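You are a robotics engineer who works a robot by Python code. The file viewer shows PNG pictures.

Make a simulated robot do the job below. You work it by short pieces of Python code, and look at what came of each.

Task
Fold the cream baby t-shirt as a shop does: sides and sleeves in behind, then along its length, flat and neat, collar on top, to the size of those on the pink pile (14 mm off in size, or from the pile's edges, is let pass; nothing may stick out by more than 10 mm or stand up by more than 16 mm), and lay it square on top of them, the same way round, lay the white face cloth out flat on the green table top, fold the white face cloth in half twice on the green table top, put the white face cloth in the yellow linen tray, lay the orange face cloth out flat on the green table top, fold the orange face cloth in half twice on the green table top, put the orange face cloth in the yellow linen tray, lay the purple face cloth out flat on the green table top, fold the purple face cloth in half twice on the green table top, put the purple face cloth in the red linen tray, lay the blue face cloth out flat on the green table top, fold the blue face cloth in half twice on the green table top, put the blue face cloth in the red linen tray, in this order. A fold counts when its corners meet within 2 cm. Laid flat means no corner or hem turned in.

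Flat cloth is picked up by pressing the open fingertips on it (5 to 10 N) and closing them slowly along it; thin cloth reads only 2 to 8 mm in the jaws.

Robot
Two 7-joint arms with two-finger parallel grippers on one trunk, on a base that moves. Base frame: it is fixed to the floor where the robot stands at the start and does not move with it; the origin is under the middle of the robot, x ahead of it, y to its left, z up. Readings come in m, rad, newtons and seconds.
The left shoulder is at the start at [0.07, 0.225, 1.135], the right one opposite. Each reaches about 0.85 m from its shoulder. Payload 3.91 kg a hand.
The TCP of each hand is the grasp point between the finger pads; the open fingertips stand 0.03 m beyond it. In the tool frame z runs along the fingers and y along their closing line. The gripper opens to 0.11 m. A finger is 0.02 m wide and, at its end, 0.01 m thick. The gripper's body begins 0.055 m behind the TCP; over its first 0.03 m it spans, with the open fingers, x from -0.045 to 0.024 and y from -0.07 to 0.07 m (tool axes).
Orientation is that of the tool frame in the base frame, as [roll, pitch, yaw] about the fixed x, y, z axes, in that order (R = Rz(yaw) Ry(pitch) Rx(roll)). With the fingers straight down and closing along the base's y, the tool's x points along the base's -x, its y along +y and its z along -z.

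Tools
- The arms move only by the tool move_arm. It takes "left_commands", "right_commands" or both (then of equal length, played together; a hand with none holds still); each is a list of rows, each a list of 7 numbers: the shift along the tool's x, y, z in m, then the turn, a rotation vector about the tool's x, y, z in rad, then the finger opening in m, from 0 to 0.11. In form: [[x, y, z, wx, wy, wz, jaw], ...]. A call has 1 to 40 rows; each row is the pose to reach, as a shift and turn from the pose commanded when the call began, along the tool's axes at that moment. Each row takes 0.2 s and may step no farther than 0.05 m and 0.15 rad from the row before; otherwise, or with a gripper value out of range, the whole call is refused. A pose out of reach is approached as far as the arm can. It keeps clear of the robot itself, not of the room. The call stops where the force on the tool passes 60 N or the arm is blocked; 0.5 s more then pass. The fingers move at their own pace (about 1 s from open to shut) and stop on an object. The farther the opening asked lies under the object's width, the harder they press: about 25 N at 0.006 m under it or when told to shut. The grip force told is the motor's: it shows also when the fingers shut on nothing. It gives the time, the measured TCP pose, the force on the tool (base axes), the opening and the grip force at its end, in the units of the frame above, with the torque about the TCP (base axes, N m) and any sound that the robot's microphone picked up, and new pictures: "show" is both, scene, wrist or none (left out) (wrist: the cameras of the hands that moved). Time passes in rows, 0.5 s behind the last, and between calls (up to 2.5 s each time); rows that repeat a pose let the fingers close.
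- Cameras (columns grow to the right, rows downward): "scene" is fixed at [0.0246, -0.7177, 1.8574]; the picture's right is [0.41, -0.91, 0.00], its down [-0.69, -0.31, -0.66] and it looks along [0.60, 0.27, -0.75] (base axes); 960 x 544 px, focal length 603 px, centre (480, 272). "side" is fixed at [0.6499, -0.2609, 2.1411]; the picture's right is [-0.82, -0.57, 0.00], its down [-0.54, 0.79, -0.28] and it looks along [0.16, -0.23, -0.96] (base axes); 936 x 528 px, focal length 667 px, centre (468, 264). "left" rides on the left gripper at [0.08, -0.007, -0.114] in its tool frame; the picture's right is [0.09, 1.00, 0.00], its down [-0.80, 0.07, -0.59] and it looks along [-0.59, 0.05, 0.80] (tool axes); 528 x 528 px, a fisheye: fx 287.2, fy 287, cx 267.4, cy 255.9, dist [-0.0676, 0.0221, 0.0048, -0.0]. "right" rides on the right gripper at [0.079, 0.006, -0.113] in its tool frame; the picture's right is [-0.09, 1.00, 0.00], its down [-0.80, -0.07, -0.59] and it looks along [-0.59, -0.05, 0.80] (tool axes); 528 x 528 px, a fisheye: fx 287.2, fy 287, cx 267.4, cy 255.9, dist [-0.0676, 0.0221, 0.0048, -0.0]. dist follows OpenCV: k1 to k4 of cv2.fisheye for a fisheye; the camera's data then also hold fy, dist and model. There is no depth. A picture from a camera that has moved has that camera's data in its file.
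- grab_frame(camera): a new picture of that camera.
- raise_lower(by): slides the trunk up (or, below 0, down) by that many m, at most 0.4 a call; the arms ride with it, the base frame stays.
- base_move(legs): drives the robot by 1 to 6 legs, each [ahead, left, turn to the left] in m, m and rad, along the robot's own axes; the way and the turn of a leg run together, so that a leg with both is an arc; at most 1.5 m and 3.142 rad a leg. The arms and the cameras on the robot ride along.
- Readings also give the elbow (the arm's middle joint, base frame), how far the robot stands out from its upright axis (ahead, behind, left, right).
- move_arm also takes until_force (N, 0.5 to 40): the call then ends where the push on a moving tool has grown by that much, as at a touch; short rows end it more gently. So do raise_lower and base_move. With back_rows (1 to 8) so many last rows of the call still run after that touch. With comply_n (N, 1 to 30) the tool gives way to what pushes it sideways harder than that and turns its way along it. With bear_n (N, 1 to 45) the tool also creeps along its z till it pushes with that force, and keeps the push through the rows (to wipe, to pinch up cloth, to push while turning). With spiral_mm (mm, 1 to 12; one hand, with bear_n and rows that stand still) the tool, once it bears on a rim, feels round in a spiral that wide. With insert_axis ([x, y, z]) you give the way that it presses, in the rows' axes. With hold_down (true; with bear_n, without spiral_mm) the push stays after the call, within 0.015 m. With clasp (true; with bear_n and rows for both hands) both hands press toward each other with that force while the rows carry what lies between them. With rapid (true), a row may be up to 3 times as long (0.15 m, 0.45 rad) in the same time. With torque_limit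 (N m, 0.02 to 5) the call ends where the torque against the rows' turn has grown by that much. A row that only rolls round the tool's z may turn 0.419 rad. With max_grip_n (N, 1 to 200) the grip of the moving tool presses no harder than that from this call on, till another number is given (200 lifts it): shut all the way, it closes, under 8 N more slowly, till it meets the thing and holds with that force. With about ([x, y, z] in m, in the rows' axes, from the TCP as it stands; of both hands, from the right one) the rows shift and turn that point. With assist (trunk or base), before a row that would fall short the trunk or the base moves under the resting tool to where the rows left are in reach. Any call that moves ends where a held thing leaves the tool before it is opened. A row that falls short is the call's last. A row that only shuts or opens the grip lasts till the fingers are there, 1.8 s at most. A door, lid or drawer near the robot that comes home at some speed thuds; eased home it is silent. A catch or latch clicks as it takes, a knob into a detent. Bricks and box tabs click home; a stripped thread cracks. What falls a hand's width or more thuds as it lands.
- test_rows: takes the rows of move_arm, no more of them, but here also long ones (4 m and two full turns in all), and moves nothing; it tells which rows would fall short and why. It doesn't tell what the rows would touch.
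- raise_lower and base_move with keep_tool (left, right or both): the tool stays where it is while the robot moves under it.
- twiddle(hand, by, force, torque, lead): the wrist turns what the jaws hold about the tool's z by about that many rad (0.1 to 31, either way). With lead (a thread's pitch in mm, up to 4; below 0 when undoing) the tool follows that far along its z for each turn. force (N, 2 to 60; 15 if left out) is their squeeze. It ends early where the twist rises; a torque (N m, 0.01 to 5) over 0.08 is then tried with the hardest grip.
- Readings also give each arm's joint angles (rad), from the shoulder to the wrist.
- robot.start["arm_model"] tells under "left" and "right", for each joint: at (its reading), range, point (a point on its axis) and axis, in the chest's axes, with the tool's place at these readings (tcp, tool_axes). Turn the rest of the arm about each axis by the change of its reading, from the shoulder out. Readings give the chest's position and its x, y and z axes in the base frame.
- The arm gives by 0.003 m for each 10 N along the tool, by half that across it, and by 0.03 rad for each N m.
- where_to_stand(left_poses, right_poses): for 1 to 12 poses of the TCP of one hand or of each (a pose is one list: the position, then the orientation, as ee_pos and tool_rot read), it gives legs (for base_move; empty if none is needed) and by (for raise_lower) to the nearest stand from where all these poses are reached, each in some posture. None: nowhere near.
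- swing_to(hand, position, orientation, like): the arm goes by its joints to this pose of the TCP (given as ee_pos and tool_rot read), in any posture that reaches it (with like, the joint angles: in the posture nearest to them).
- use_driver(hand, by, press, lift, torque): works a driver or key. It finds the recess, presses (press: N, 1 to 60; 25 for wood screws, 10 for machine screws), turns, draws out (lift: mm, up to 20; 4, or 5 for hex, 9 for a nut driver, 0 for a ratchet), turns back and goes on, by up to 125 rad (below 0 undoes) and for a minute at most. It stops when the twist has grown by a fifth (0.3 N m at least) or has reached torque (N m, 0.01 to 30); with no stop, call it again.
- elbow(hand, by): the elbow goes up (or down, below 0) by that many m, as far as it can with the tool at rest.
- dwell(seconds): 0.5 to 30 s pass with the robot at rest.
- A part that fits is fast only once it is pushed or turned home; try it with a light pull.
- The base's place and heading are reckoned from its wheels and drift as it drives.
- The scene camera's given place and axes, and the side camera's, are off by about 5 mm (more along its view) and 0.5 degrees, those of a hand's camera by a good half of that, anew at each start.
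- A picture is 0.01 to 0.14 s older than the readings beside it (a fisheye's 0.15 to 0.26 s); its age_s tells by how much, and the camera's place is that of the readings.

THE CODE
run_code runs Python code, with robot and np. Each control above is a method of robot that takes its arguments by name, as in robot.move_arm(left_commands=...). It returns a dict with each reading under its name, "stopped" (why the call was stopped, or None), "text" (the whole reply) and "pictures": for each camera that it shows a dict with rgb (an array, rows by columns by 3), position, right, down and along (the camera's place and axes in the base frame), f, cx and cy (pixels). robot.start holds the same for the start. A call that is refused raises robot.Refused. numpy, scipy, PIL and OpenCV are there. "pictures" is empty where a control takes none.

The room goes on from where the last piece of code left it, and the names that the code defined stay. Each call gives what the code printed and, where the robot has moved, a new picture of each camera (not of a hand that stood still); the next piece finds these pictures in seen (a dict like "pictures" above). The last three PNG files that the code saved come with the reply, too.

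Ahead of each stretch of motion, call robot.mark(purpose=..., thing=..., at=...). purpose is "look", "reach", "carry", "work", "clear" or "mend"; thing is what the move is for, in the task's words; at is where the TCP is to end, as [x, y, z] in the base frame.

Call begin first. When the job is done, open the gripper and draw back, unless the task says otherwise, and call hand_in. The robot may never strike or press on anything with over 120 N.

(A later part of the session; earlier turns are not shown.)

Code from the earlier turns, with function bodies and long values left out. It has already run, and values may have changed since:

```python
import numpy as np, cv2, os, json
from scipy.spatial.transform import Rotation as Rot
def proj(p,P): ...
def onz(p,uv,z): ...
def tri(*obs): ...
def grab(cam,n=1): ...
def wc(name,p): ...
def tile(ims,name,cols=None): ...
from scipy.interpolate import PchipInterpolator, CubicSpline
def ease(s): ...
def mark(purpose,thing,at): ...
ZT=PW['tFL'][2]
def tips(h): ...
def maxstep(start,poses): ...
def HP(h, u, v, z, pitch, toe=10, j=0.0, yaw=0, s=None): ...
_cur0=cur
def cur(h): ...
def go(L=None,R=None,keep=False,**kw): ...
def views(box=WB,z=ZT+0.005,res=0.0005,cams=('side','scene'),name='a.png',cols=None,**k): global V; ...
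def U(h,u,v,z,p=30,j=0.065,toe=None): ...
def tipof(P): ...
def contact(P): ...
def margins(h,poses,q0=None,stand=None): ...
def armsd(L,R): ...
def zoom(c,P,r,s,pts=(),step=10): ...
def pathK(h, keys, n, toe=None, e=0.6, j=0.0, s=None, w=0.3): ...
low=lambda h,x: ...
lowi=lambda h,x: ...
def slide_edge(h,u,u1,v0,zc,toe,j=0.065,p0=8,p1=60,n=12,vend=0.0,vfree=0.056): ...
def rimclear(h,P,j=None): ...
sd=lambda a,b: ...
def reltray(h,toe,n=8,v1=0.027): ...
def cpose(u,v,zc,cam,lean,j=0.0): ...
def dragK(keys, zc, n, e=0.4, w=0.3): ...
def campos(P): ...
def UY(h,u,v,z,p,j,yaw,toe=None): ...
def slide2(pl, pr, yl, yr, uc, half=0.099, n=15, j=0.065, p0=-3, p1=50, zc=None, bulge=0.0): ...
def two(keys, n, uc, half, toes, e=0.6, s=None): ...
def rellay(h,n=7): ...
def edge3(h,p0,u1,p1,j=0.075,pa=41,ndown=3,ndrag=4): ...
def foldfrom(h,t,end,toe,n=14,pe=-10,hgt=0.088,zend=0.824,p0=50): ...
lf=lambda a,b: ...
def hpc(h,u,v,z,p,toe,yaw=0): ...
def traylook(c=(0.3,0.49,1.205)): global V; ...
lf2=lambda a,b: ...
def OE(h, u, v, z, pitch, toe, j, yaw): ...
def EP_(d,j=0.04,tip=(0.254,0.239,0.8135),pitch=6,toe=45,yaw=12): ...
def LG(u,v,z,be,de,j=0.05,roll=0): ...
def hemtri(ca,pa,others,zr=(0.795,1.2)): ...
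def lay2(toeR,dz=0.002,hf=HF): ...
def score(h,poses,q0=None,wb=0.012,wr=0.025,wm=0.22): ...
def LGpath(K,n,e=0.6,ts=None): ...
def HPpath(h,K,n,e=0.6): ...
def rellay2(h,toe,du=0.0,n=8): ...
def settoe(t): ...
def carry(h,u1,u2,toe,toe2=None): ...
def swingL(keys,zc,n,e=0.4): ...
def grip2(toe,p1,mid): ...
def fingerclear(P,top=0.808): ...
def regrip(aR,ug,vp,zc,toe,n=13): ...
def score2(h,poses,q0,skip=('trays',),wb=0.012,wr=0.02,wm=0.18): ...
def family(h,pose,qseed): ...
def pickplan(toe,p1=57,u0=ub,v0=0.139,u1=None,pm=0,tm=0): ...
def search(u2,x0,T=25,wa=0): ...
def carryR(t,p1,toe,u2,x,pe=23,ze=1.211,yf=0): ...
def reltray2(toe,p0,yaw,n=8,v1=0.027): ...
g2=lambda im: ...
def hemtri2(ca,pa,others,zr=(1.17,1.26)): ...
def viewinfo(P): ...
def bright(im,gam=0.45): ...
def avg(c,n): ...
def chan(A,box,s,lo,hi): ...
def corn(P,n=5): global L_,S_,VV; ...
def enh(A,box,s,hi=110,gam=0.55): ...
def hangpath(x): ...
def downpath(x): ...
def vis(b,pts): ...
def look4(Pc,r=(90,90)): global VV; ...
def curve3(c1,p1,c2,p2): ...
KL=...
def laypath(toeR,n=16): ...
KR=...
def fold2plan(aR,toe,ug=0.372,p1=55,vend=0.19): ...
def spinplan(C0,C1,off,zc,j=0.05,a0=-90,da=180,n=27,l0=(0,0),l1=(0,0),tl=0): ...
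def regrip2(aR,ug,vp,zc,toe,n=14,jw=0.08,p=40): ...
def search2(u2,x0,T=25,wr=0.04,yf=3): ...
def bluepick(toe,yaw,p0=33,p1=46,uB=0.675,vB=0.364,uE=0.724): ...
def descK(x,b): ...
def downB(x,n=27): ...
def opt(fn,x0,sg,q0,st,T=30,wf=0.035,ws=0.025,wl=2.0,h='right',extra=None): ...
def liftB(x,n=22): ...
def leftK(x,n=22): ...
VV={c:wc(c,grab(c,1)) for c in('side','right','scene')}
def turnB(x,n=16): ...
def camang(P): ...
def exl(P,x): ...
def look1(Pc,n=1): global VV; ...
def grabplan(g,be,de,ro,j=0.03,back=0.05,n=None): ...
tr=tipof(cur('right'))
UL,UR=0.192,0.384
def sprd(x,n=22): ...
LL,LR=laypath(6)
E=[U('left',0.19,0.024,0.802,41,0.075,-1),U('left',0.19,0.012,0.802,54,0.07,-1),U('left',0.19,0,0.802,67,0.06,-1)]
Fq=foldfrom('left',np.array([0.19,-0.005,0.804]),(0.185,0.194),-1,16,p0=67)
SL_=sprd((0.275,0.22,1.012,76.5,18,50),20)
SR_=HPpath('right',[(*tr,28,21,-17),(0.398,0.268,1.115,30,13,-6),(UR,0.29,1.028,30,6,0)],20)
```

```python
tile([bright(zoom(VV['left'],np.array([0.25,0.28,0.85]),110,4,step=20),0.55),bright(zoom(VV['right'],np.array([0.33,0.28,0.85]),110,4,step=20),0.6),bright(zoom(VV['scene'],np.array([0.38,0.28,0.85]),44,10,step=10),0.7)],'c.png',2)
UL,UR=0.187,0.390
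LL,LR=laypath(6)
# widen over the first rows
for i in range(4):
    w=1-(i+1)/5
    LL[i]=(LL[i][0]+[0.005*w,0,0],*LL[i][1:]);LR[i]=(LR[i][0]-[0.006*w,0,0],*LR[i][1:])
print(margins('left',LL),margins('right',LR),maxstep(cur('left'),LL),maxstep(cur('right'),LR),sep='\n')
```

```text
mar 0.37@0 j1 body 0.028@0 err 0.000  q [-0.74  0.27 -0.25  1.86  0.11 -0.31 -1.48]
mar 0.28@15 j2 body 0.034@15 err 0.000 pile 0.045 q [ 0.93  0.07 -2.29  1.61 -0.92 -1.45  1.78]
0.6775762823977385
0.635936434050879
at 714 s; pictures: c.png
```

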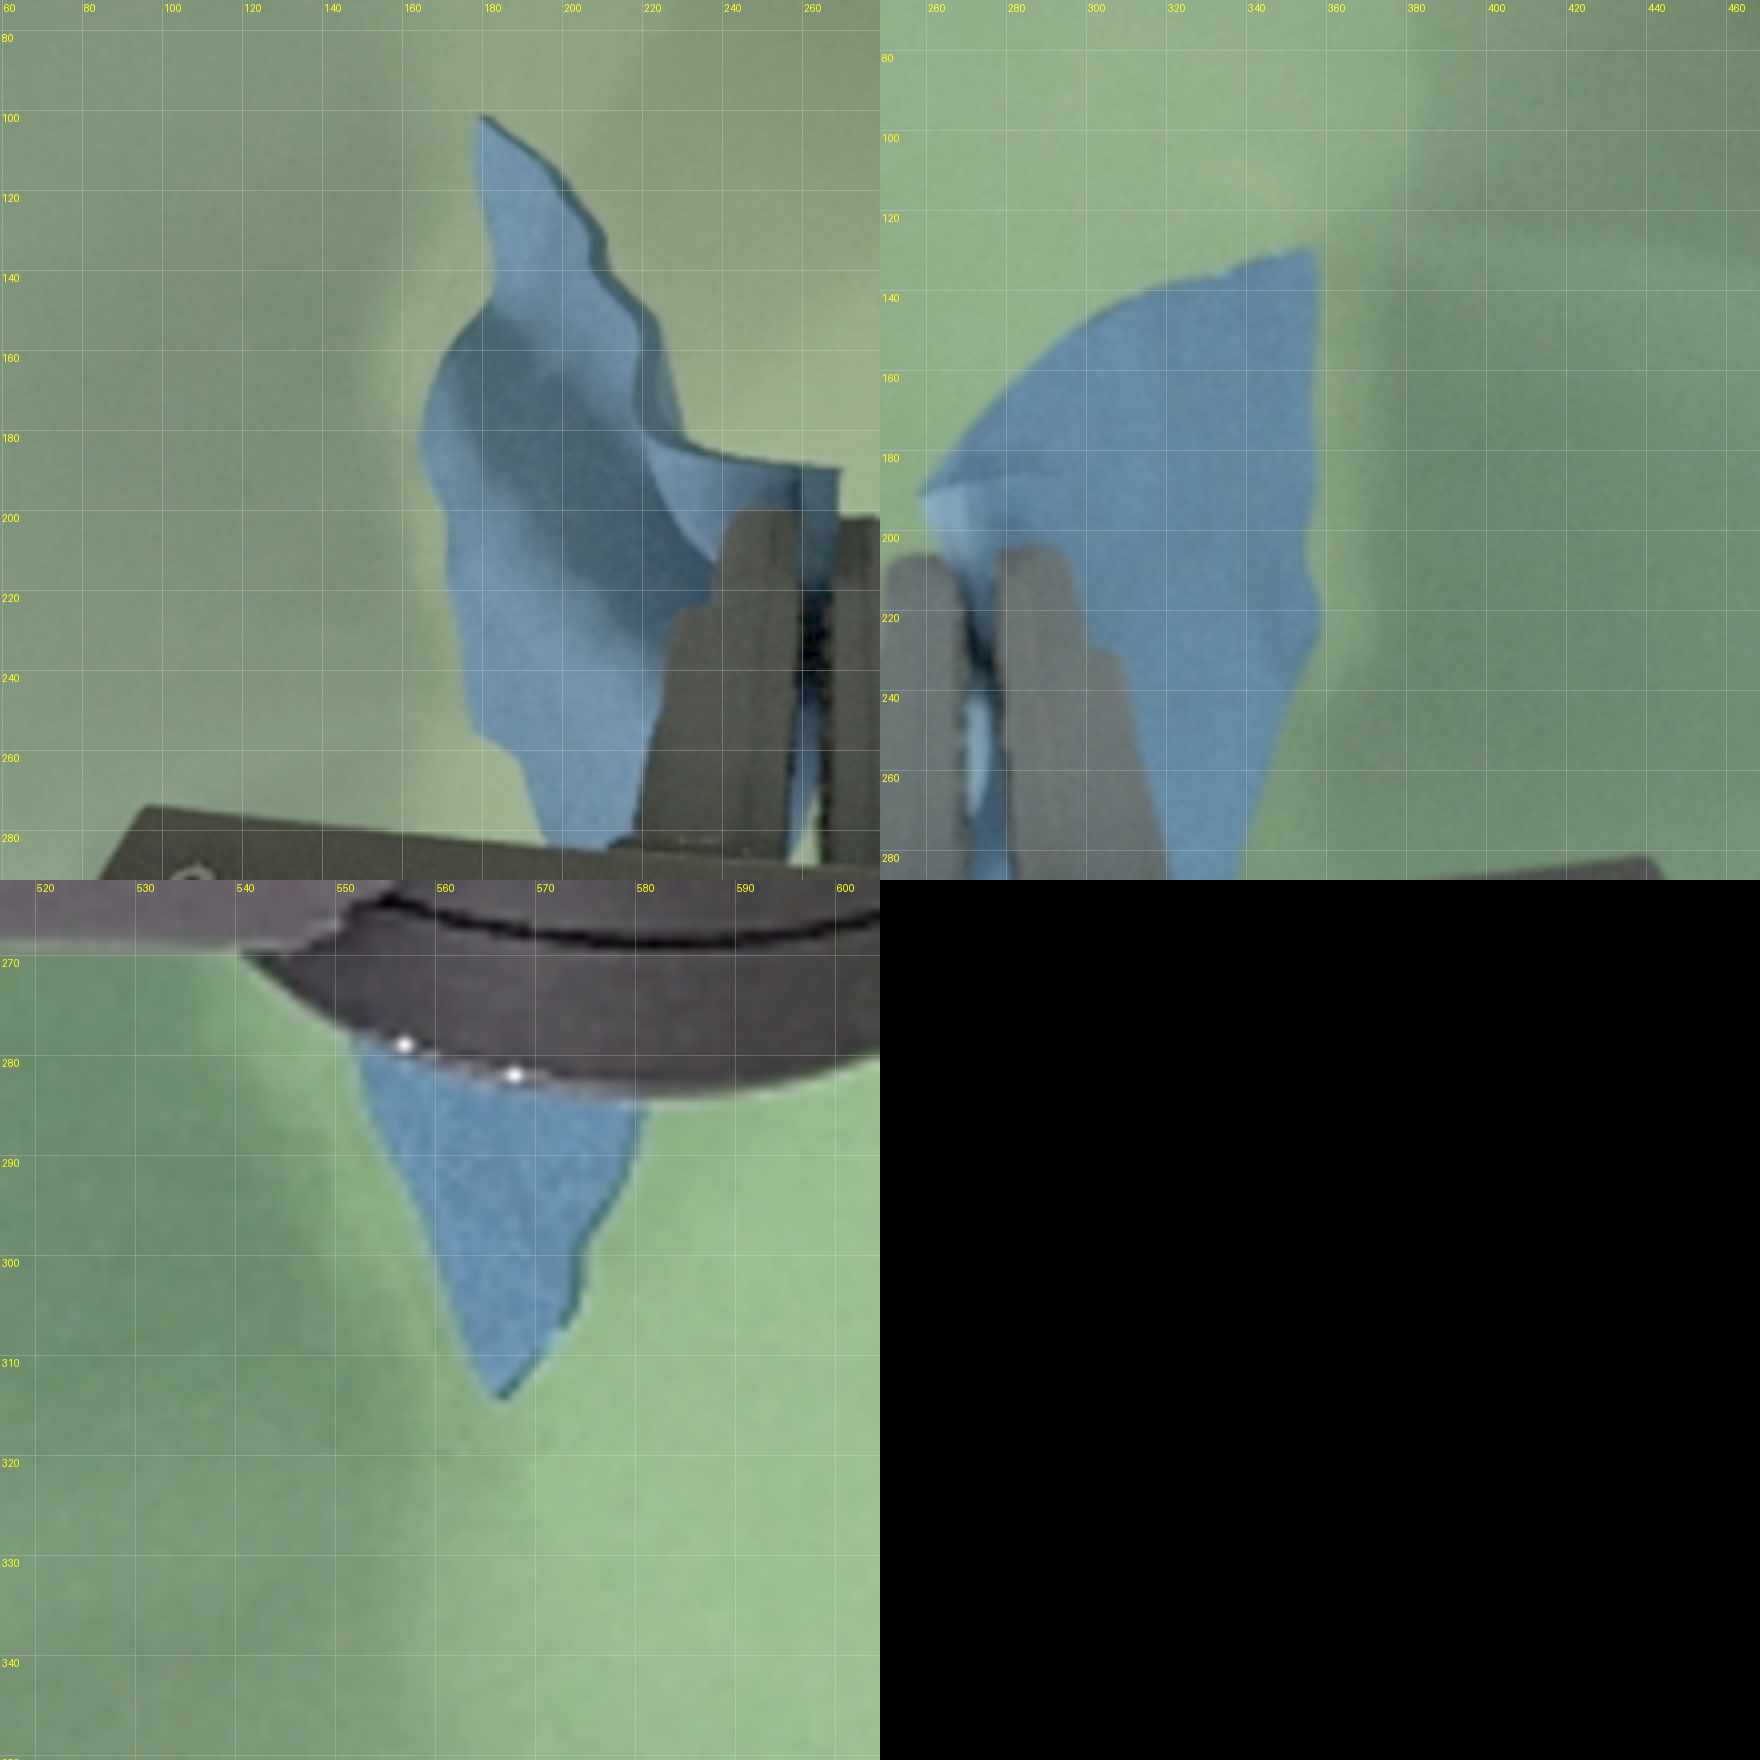

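```python
L_,S_,R_=VV['left'],VV['side'],VV['right']
print('BR',tri((R_,(357,129.5)),(VV['scene'],(566.5,314.5)),(L_,(197,287))),tri((R_,(357,129.5)),(VV['scene'],(566.5,314.5))))
print('BL?',[np.round(onz(L_,(179.5,101.5),z),3) for z in (0.82,0.83,0.84)],[np.round(proj(R_,onz(L_,(179.5,101.5),z))) for z in (0.82,0.83,0.84)])
curve3(S_,[(395,268),(405,275),(418,278),(440,274),(460,273)],L_,[(179.5,101.5),(183,140),(170,162),(164,185),(171,205),(177,255),(189,263),(196,285)])
```

```text
BR (array([0.4049, 0.2871, 0.8726]), [np.float64(0.011257327059083076), np.float64(0.012536082747963823), np.float64(0.01575574719979544)]) (array([0.3804, 0.2929, 0.8217]), [np.float64(0.0008991262345943576), np.float64(0.0008991262345943439)])
BL? [array([0.148, 0.299, 0.82 ]), array([0.147, 0.296, 0.83 ]), array([0.146, 0.294, 0.84 ])] [array([341., 270.]), array([340., 274.]), array([339., 279.])]
(395, 268) [175. 239.] [0.2324 0.2497 1.0068] 0.0
(405, 275) [171. 160.] [0.2319 0.2913 0.8061] 0.0
(418, 278) [169. 165.] [0.2551 0.2985 0.7546] 0.0
(440, 274) [173. 223.] [0.3058 0.28   0.8542] 0.0001
(460, 273) [177. 253.] [0.3457 0.2785 0.8675] 0.0001
at 714 s; pictures: none, as the robot has not moved
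```

```python
KL0,KR0=np.array(KL,float),np.array(KR,float)
KL=KL0+0.25*(KR0-KL0);KR=KR0+0.2*(KL0-KR0);KL[-1,1]=KL0[-1,1];KR[-1,1]=KR0[-1,1]
KL[0]=(0.29,1.063,30);KR[0]=(0.29,1.028,30)
print(np.round(KL,3),np.round(KR,3))
LL,LR=laypath(6)
for i in range(4):
    w=1-(i+1)/5
    LL[i]=(LL[i][0]+[0.005*w,0,0],*LL[i][1:]);LR[i]=(LR[i][0]-[0.006*w,0,0],*LR[i][1:])
print(margins('left',LL),margins('right',LR),sep='\n')
mark('work','blue face cloth',tuple(LR[-1][0]))
r=go(LL,LR)
views(box=(0.10,-0.05,0.48,0.33),z=ZT+0.003,res=0.0006,cams=('side','left','right'),cols=3)
```

```text
[[ 0.29   1.063 30.   ]
 [ 0.299  1.033 30.   ]
 [ 0.278  1.02  30.   ]
 [ 0.233  0.999 30.   ]
 [ 0.176  0.949 32.   ]
 [ 0.109  0.881 38.   ]
 [ 0.064  0.836 42.   ]
 [ 0.036  0.812 45.   ]] [[ 0.29   1.028 30.   ]
 [ 0.3    1.016 30.   ]
 [ 0.281  1.005 30.   ]
 [ 0.238  0.984 30.   ]
 [ 0.186  0.937 32.   ]
 [ 0.121  0.871 38.   ]
 [ 0.079  0.83  42.   ]
 [ 0.053  0.814 45.   ]]
mar 0.37@0 j1 body 0.028@0 err 0.000  q [-0.72  0.27 -0.25  1.85  0.11 -0.32 -1.48]
mar 0.29@15 j2 body 0.033@15 err 0.000 pile 0.049 q [ 0.91  0.06 -2.28  1.6  -0.97 -1.46  1.83]
  > left joints allow a turn about the tool's z of: [2.094, -1.222]
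  > right joints allow a turn about the tool's z of: [4.538, -5.585]
  > stops so far: 1
L tcp [0.1885 0.0135 0.835 ] cam 181 lean [  1.  -44.6] jaw 0.0030 gf 24.8 F [-2.1 -0.5 -3.5] q [-0.73  0.23 -0.22  1.87  0.08 -0.33 -1.51] elb [ 0.17 -0.43  1.15]
R tcp [0.3933 0.0332 0.835 ] cam 4 lean [  5.6 -44.9] jaw 0.0044 gf 15.7 F [-1.  -1.5  1.7] q [ 0.91  0.06 -2.26  1.59 -1.01 -1.47  1.84] elb [0.59 0.08 1.19]
at 719 s; pictures: scene, right, left, side, a.png
```

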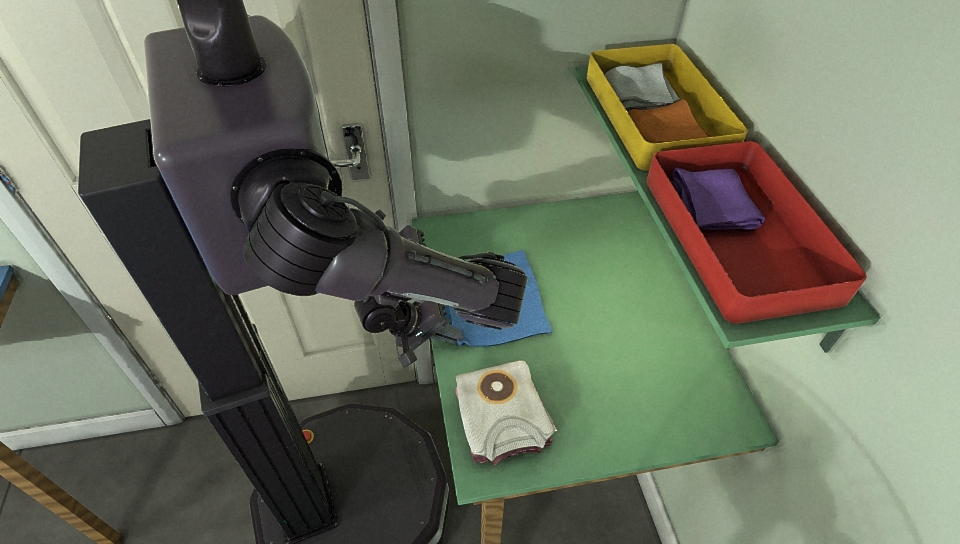

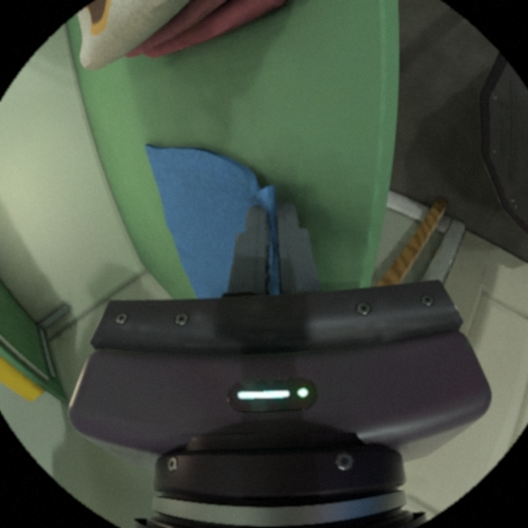

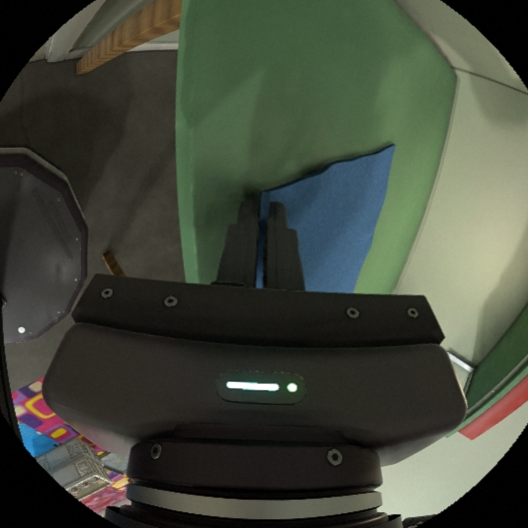

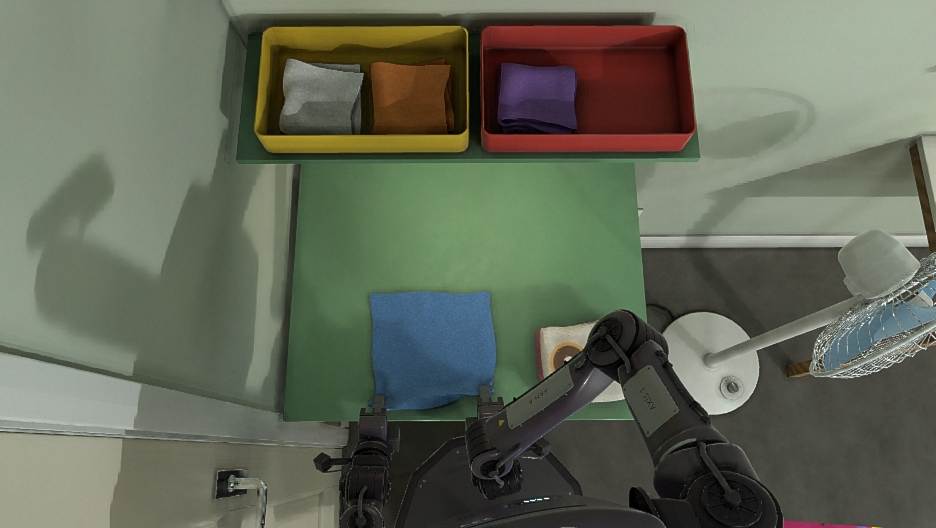

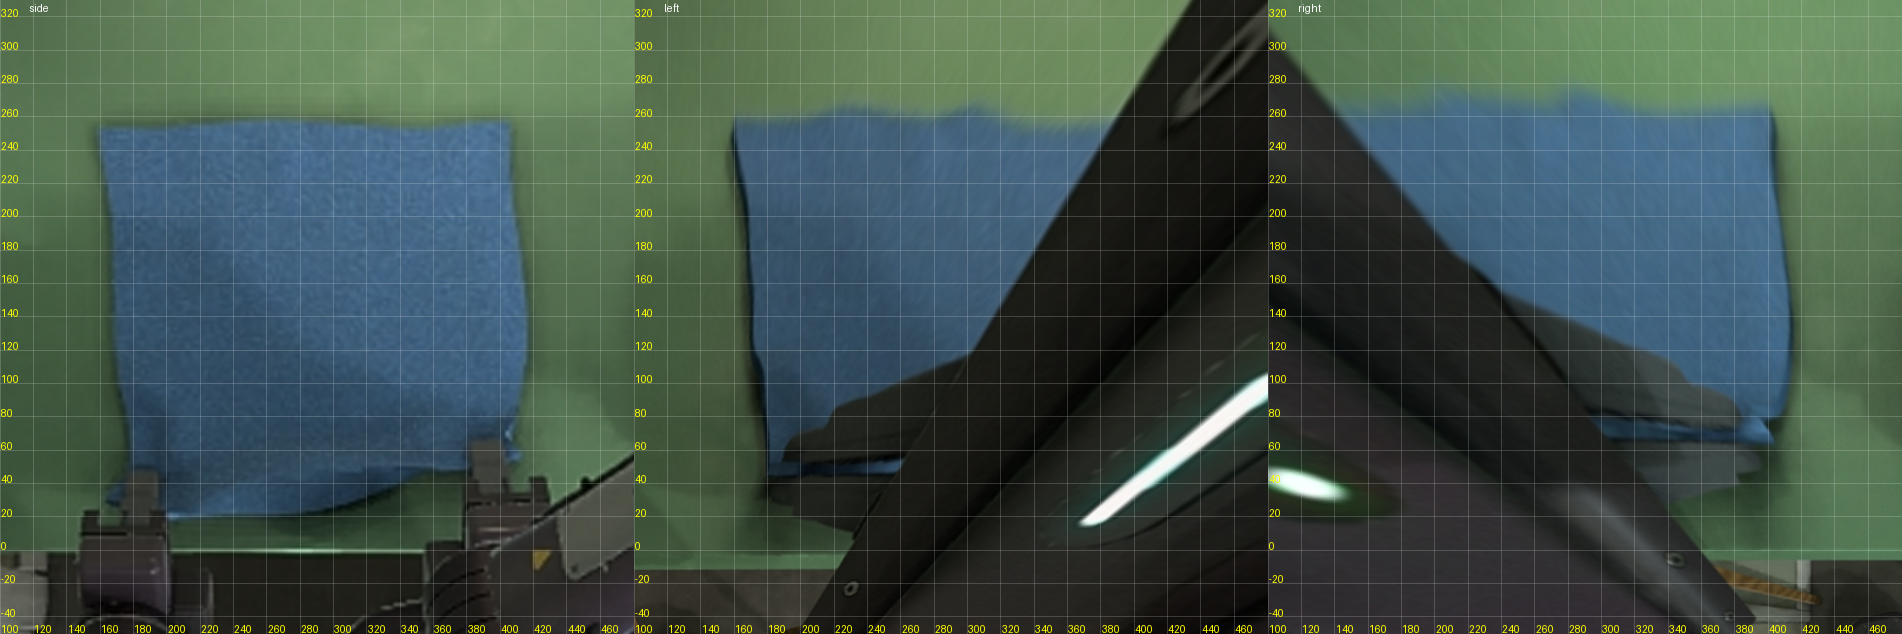

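```python
RL=rellay2('left',-1,n=9)
u,v,z=tips('right')[2];print(tips('right'))
K=np.array([(v,z,45,0.0044),(v-0.002,z+0.001,45,0.026),(v-0.022,z,45,0.036),(-0.012,z-0.004,45,0.044),(-0.024,z-0.021,45,0.058)])
f=PchipInterpolator([0,2,4,6.3,8],K)(np.arange(1,9))
P=[HP('right',u,x[0],x[1],x[2],6,x[3],0,'low') for x in f]
RR=[(cur('right')[0],cur('right')[1],0.02)]+[(p,R,max(0.03,P[min(i+1,7)][2])) for i,(p,R,j) in enumerate(P)]
print(len(RL),len(RR),fingerclear(P,0.80),margins('left',RL),margins('right',RR),sep='\n')
mark('clear','blue face cloth',tuple(RR[-1][0]))
r=go(RL,RR)
views(box=(0.10,-0.05,0.48,0.33),z=ZT+0.003,res=0.0006,cams=('side','left','right'),cols=3)
```

```text
[[0.3903 0.0619 0.8215]
 [0.3903 0.0559 0.8155]
 [0.3903 0.0528 0.8124]
 [0.3903 0.0468 0.8064]]
9
9
[0.006 0.007 0.006 0.006 0.005 0.011 0.018 0.023]
mar 0.31@7 j0 body 0.050@0 err 0.000  q [-0.83  0.25 -0.21  1.89  0.1  -0.25 -1.51]
mar 0.29@0 j2 body 0.033@0 err 0.000  q [ 0.75  0.07 -2.21  1.59 -1.04 -1.62  1.83]
  > left joints allow a turn about the tool's z of: [1.92, -1.571]
  > right joints allow a turn about the tool's z of: [2.443, -1.571]
  > stops so far: 1
L tcp [ 0.1882 -0.0249  0.8332] cam 181 lean [  0.6 -44.8] jaw 0.0583 gf 0.1 F [-2.3 -0.3 -3.9] q [-0.84  0.25 -0.2   1.9   0.08 -0.25 -1.5 ] elb [ 0.17 -0.46  1.17]
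R tcp [ 0.3927 -0.0252  0.8333] cam 4 lean [  5.8 -44.5] jaw 0.0578 gf 0.1 F [ 0.7 -0.9  1.8] q [ 0.74  0.08 -2.19  1.6  -1.02 -1.64  1.79] elb [0.6  0.04 1.15]
at 721 s; pictures: scene, right, left, side, a.png
```

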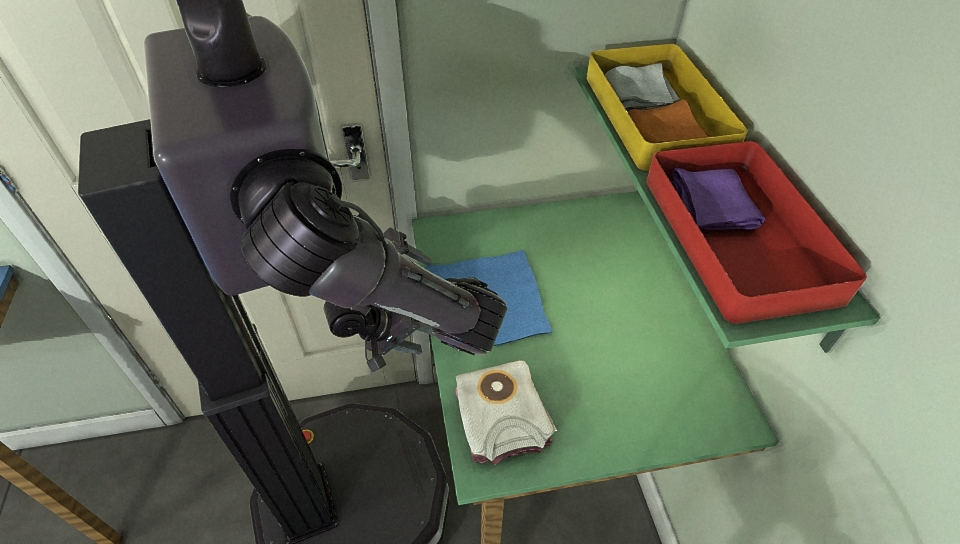

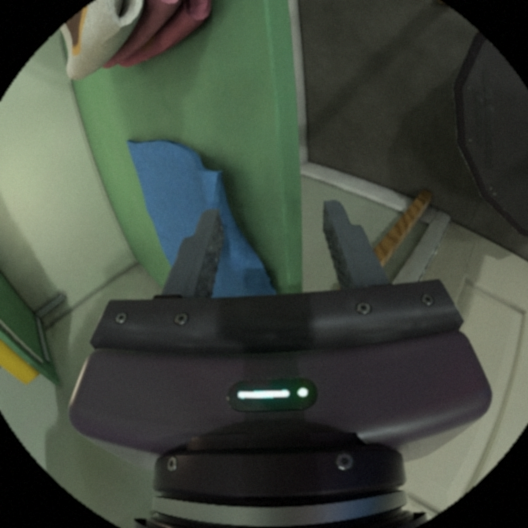

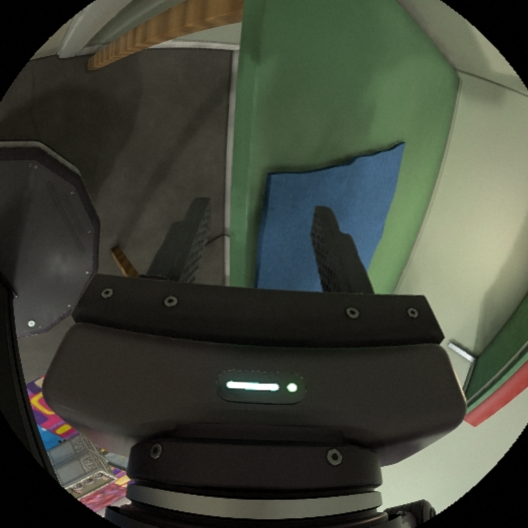

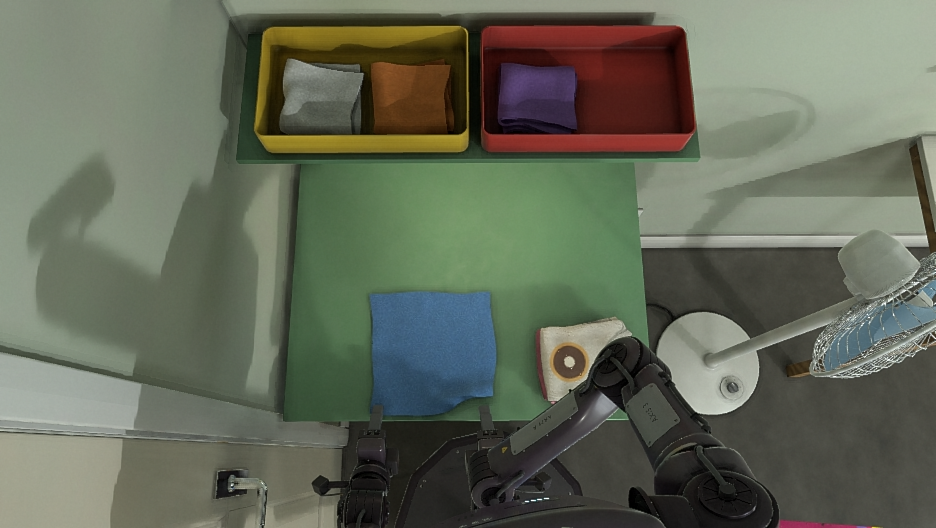

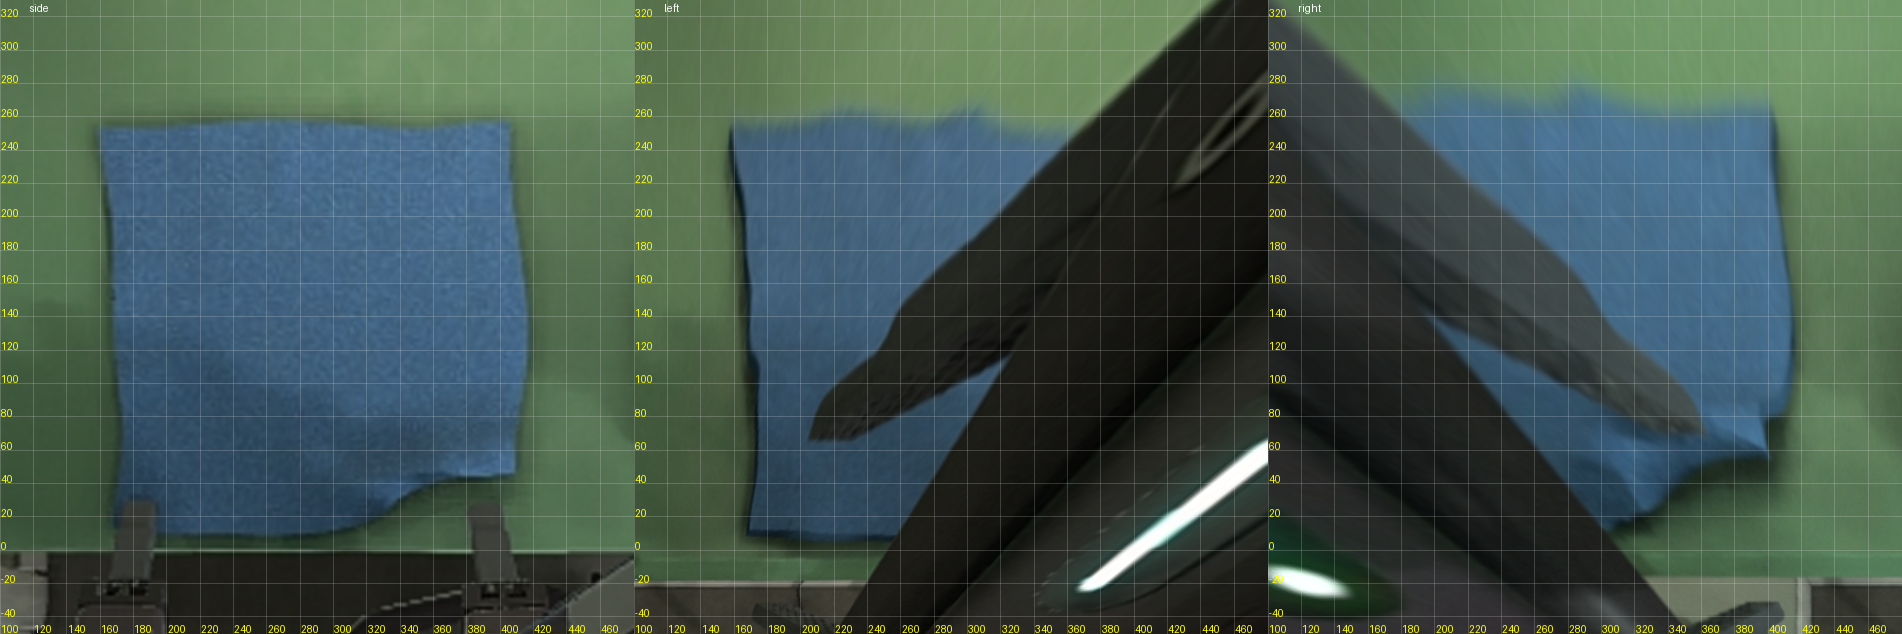

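```python
VV={c:wc(c,grab(c,6)) for c in('side','scene','left','right')}
Pc=np.array([0.39,0.05,0.805])
tile([bright(zoom(VV['right'],Pc,60,8,step=10),0.6),bright(zoom(VV['side'],Pc,40,12,step=10),0.7)],'c.png',2)
print(VV['right']['position'])
```

```text
[ 0.4823 -0.102   0.9057]
at 721 s; pictures: c.png
```

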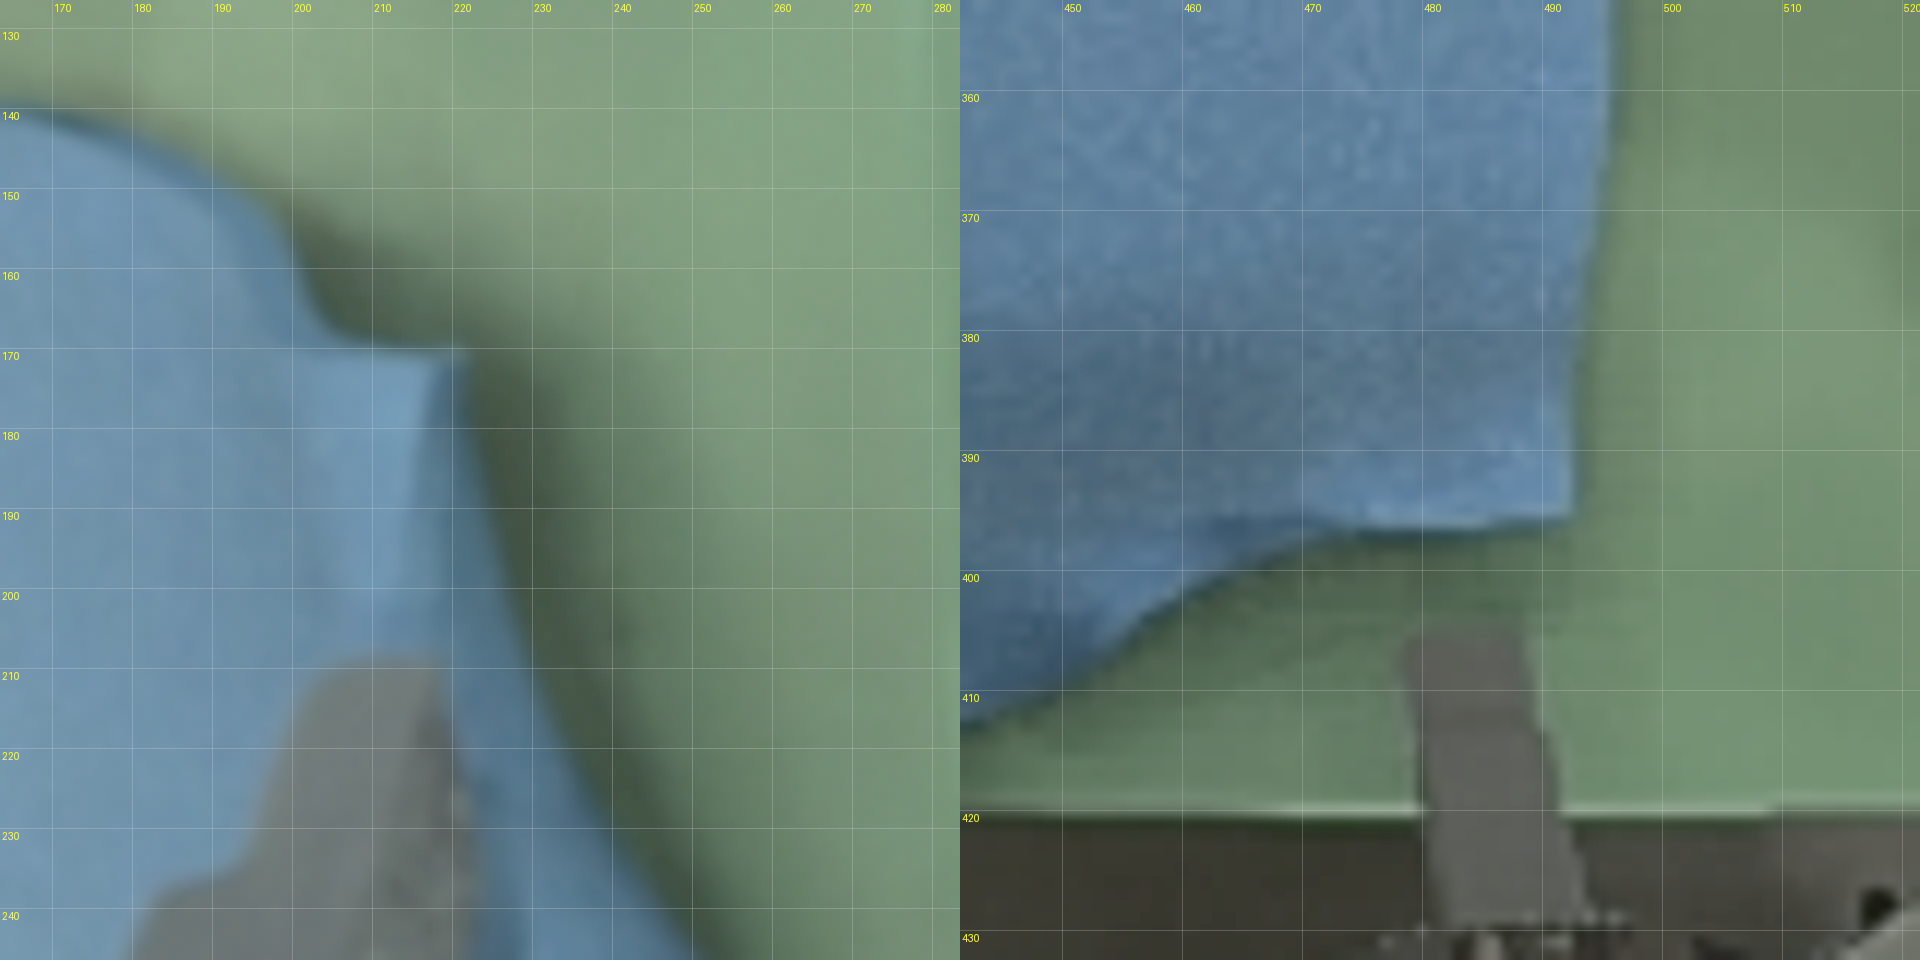

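```python
print(tri((VV['right'],(221,170)),(VV['side'],(492.5,395.5))))
def topress(h,u,v,p,toe,n=9,zc=0.8025):
    a=cur(h);b=hpc(h,u,v,zc+0.012,p,toe);rv=Rot.from_matrix(b[1]@a[1].T).as_rotvec();s_=1 if h=='left' else -1
    lo0=a[0]+a[1]@np.array([0,-s_*a[2]/2,0.03]);K=np.array([lo0,lo0+[0,0.002,0.04],(u,0.04,0.842),tipof(b)]);f=PchipInterpolator([0,0.3,0.65,1],K);o=[]
    for i in range(1,n+1):
        t_=i/n;j=a[2]*max(0,1-t_/0.45);R=Rot.from_rotvec(rv*t_).as_matrix()@a[1];o.append((f(t_)-R@np.array([0,-s_*j/2,0.03]),R,j))
    o2=[(p_,R,o[min(i+1,n-1)][2]) for i,(p_,R,j) in enumerate(o)]
    return o,o2+[hpc(h,u,v,zc+0.004,p,toe),hpc(h,u,v,zc,p,toe)]
pl_,PLa=topress('left',0.20,0.112,36,-1);pr_,PRa=topress('right',0.378,0.112,36,6)
print(fingerclear(pl_,0.803),fingerclear(pr_,0.803))
lag=[(p,R,0.058 if i<2 else pl_[i-2][2]) for i,(p,R,j) in enumerate(pr_)];print(fingerclear(lag,0.803))
DL=[hpc('left',0.20,0.112-0.082*ease(s),0.8025,36,-1) for s in np.linspace(0,1,8)[1:]]
DR_=[hpc('right',0.378,0.112-0.082*ease(s),0.8025,36,6) for s in np.linspace(0,1,8)[1:]]
print(margins('left',PLa+DL),margins('right',PRa+DR_),sep='\n')
```

```text
(array([0.4078, 0.0449, 0.8092]), [np.float64(0.0010072182785851986), np.float64(0.001007218278585089)])
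[0.025 0.032 0.037 0.032 0.032 0.033 0.03  0.022 0.011] [0.025 0.032 0.036 0.031 0.032 0.033 0.029 0.022 0.011]
[0.029 0.036 0.037 0.03  0.027 0.033 0.029 0.022 0.011]
mar 0.25@2 j0 body 0.043@10 err 0.000  q [-0.67  0.18 -0.24  1.88  0.09 -0.57 -1.55]
mar 0.22@10 j2 body 0.033@15 err 0.000 pile 0.029 q [ 0.96  0.05 -2.24  1.63 -0.94 -1.28  1.78]
at 721 s; pictures: none, as the robot has not moved
```

```python
mark('mend','blue face cloth',tuple(DR_[-1][0]))
r=go(PLa,PRa,keep=True)
print(contact(_cur0('left')),contact(_cur0('right')))
```

```text
> left joints allow a turn about the tool's z of: [3.491, -0.524]
  > right joints allow a turn about the tool's z of: [4.538, -5.061]
  > stops so far: 1
L tcp [0.1996 0.1014 0.8331] cam 181 lean [  1.3 -36.2] jaw 0.0000 gf 18.3 F [-1.9 -1.3  0. ] q [-0.43  0.13 -0.26  1.75  0.08 -0.67 -1.56] elb [ 0.18 -0.35  1.1 ]
R tcp [0.3756 0.1007 0.8328] cam 4 lean [  6.4 -36. ] jaw 0.0000 gf 19.0 F [-0.8 -0.5  3.8] q [ 1.16  0.05 -2.35  1.59 -0.75 -1.07  1.69] elb [0.58 0.12 1.25]
[0.2005 0.1126 0.8041] [0.3783 0.1123 0.8035]
at 724 s; pictures: scene, right, left, side
```

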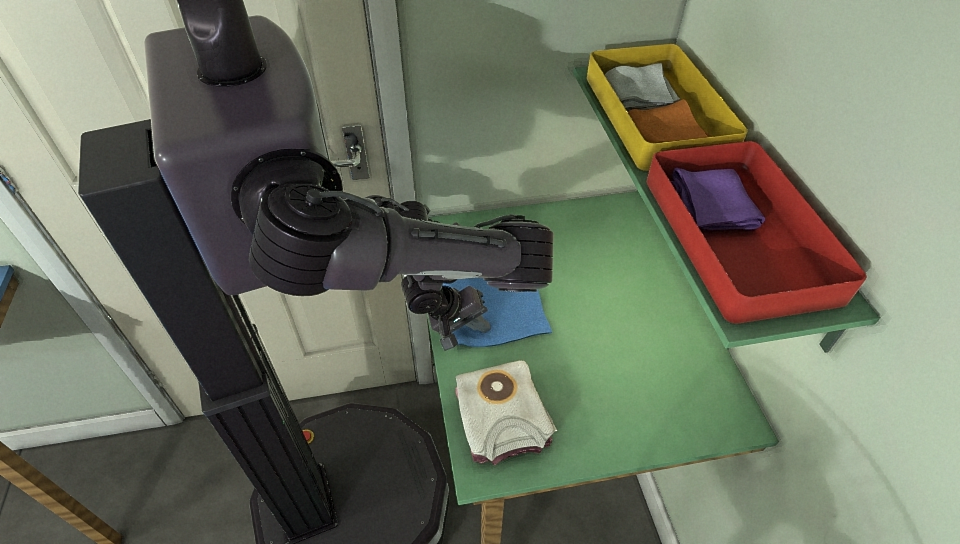

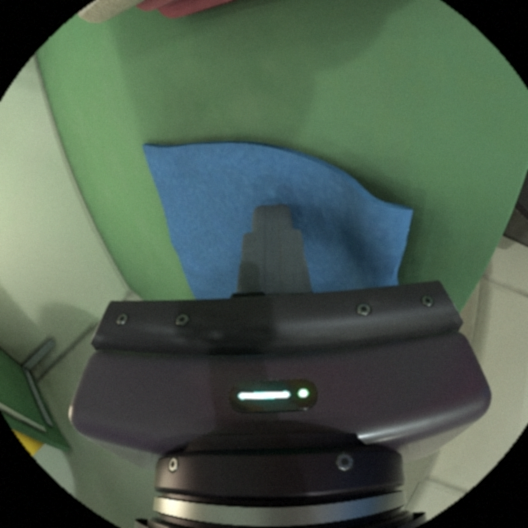

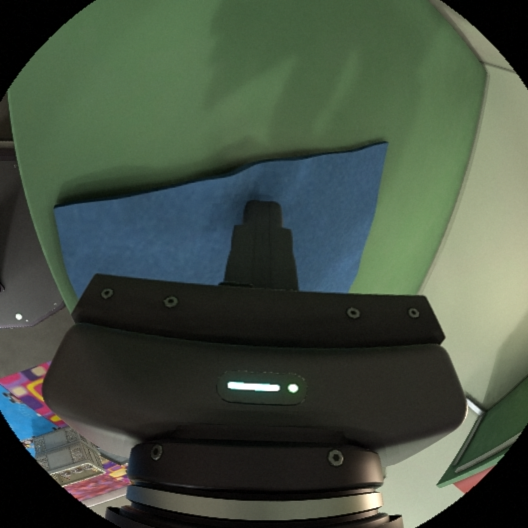

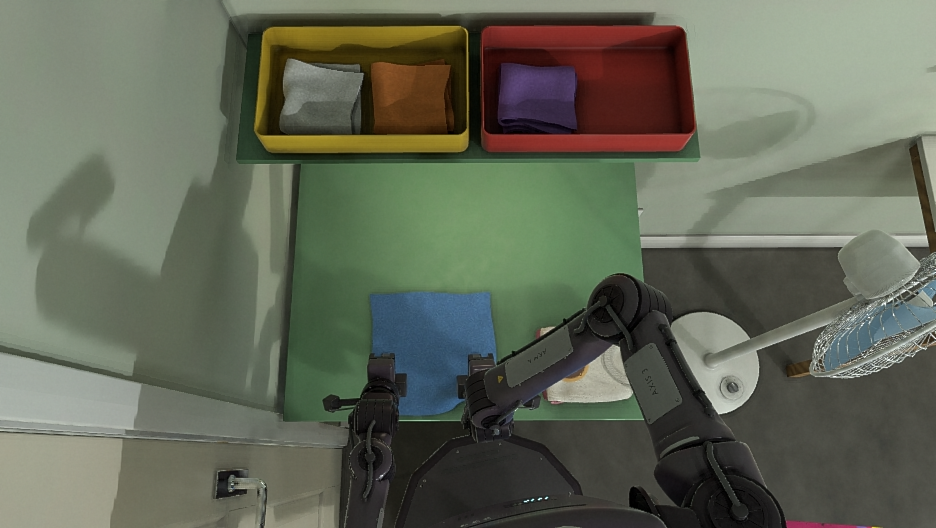

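```python
zl,zr=0.8020,0.8016
DL=[hpc('left',0.20,0.112-0.080*ease(s),zl,36,-1) for s in np.linspace(0,1,8)[1:]]
DR_=[hpc('right',0.378,0.112-0.080*ease(s),zr,36,6) for s in np.linspace(0,1,8)[1:]]
r=go(DL,DR_,keep=True)
```

```text
> left joints allow a turn about the tool's z of: [2.967, -0.873]
  > right joints allow a turn about the tool's z of: [4.538, -5.411]
  > stops so far: 1
L tcp [0.1996 0.0223 0.8327] cam 181 lean [  1.4 -36.4] jaw 0.0000 gf 18.2 F [-3.4  1.5  1.2] q [-0.67  0.19 -0.25  1.89  0.1  -0.56 -1.55] elb [ 0.18 -0.42  1.14]
R tcp [0.3761 0.022  0.8326] cam 4 lean [  6.4 -36.2] jaw 0.0000 gf 18.5 F [1.6 4.4 6.7] q [ 0.96  0.06 -2.24  1.64 -0.93 -1.3   1.76] elb [0.59 0.09 1.2 ]
at 726 s; pictures: scene, right, left, side
```

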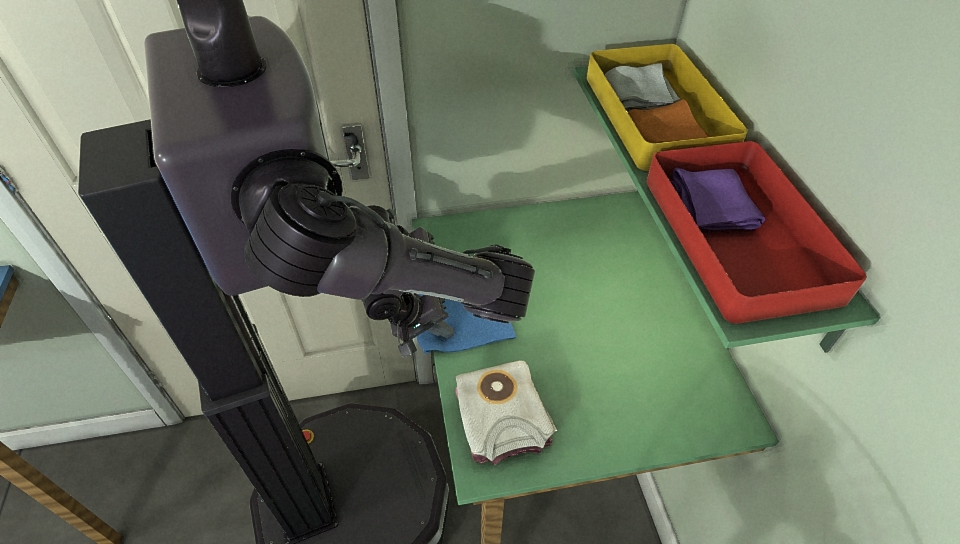

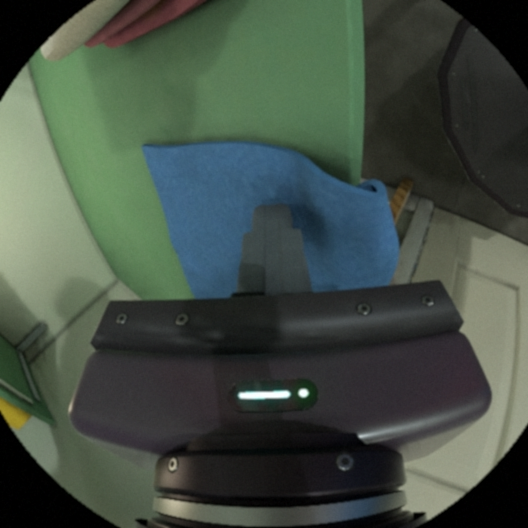

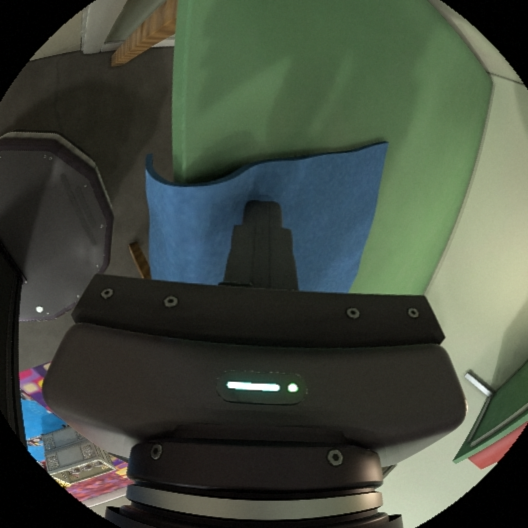

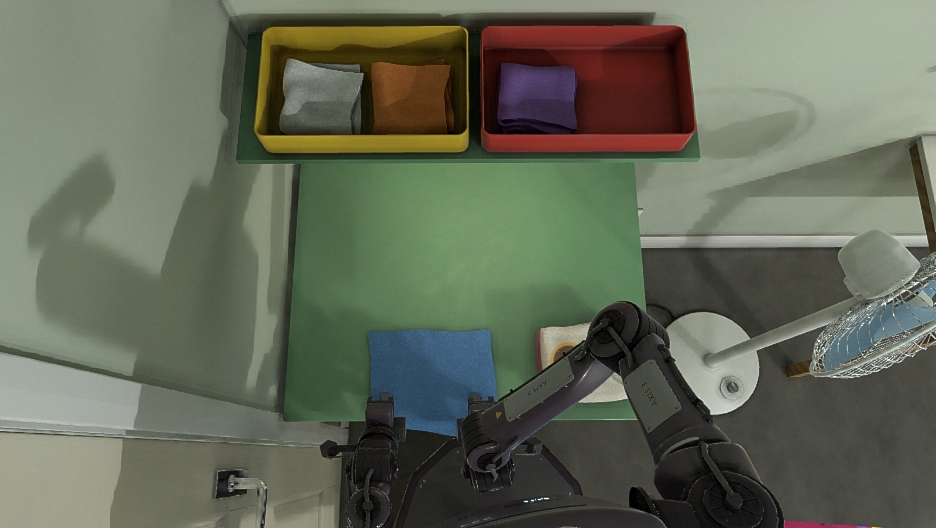

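```python
VV={c:wc(c,grab(c,6)) for c in('side','scene','left','right')}
Pc=np.array([0.405,-0.015,0.795])
tile([bright(zoom(VV['right'],Pc,48,10,step=10),0.6),bright(zoom(VV['scene'],Pc,32,15,step=10),0.6)],'c.png',2)
```

```text
at 727 s; pictures: c.png
```

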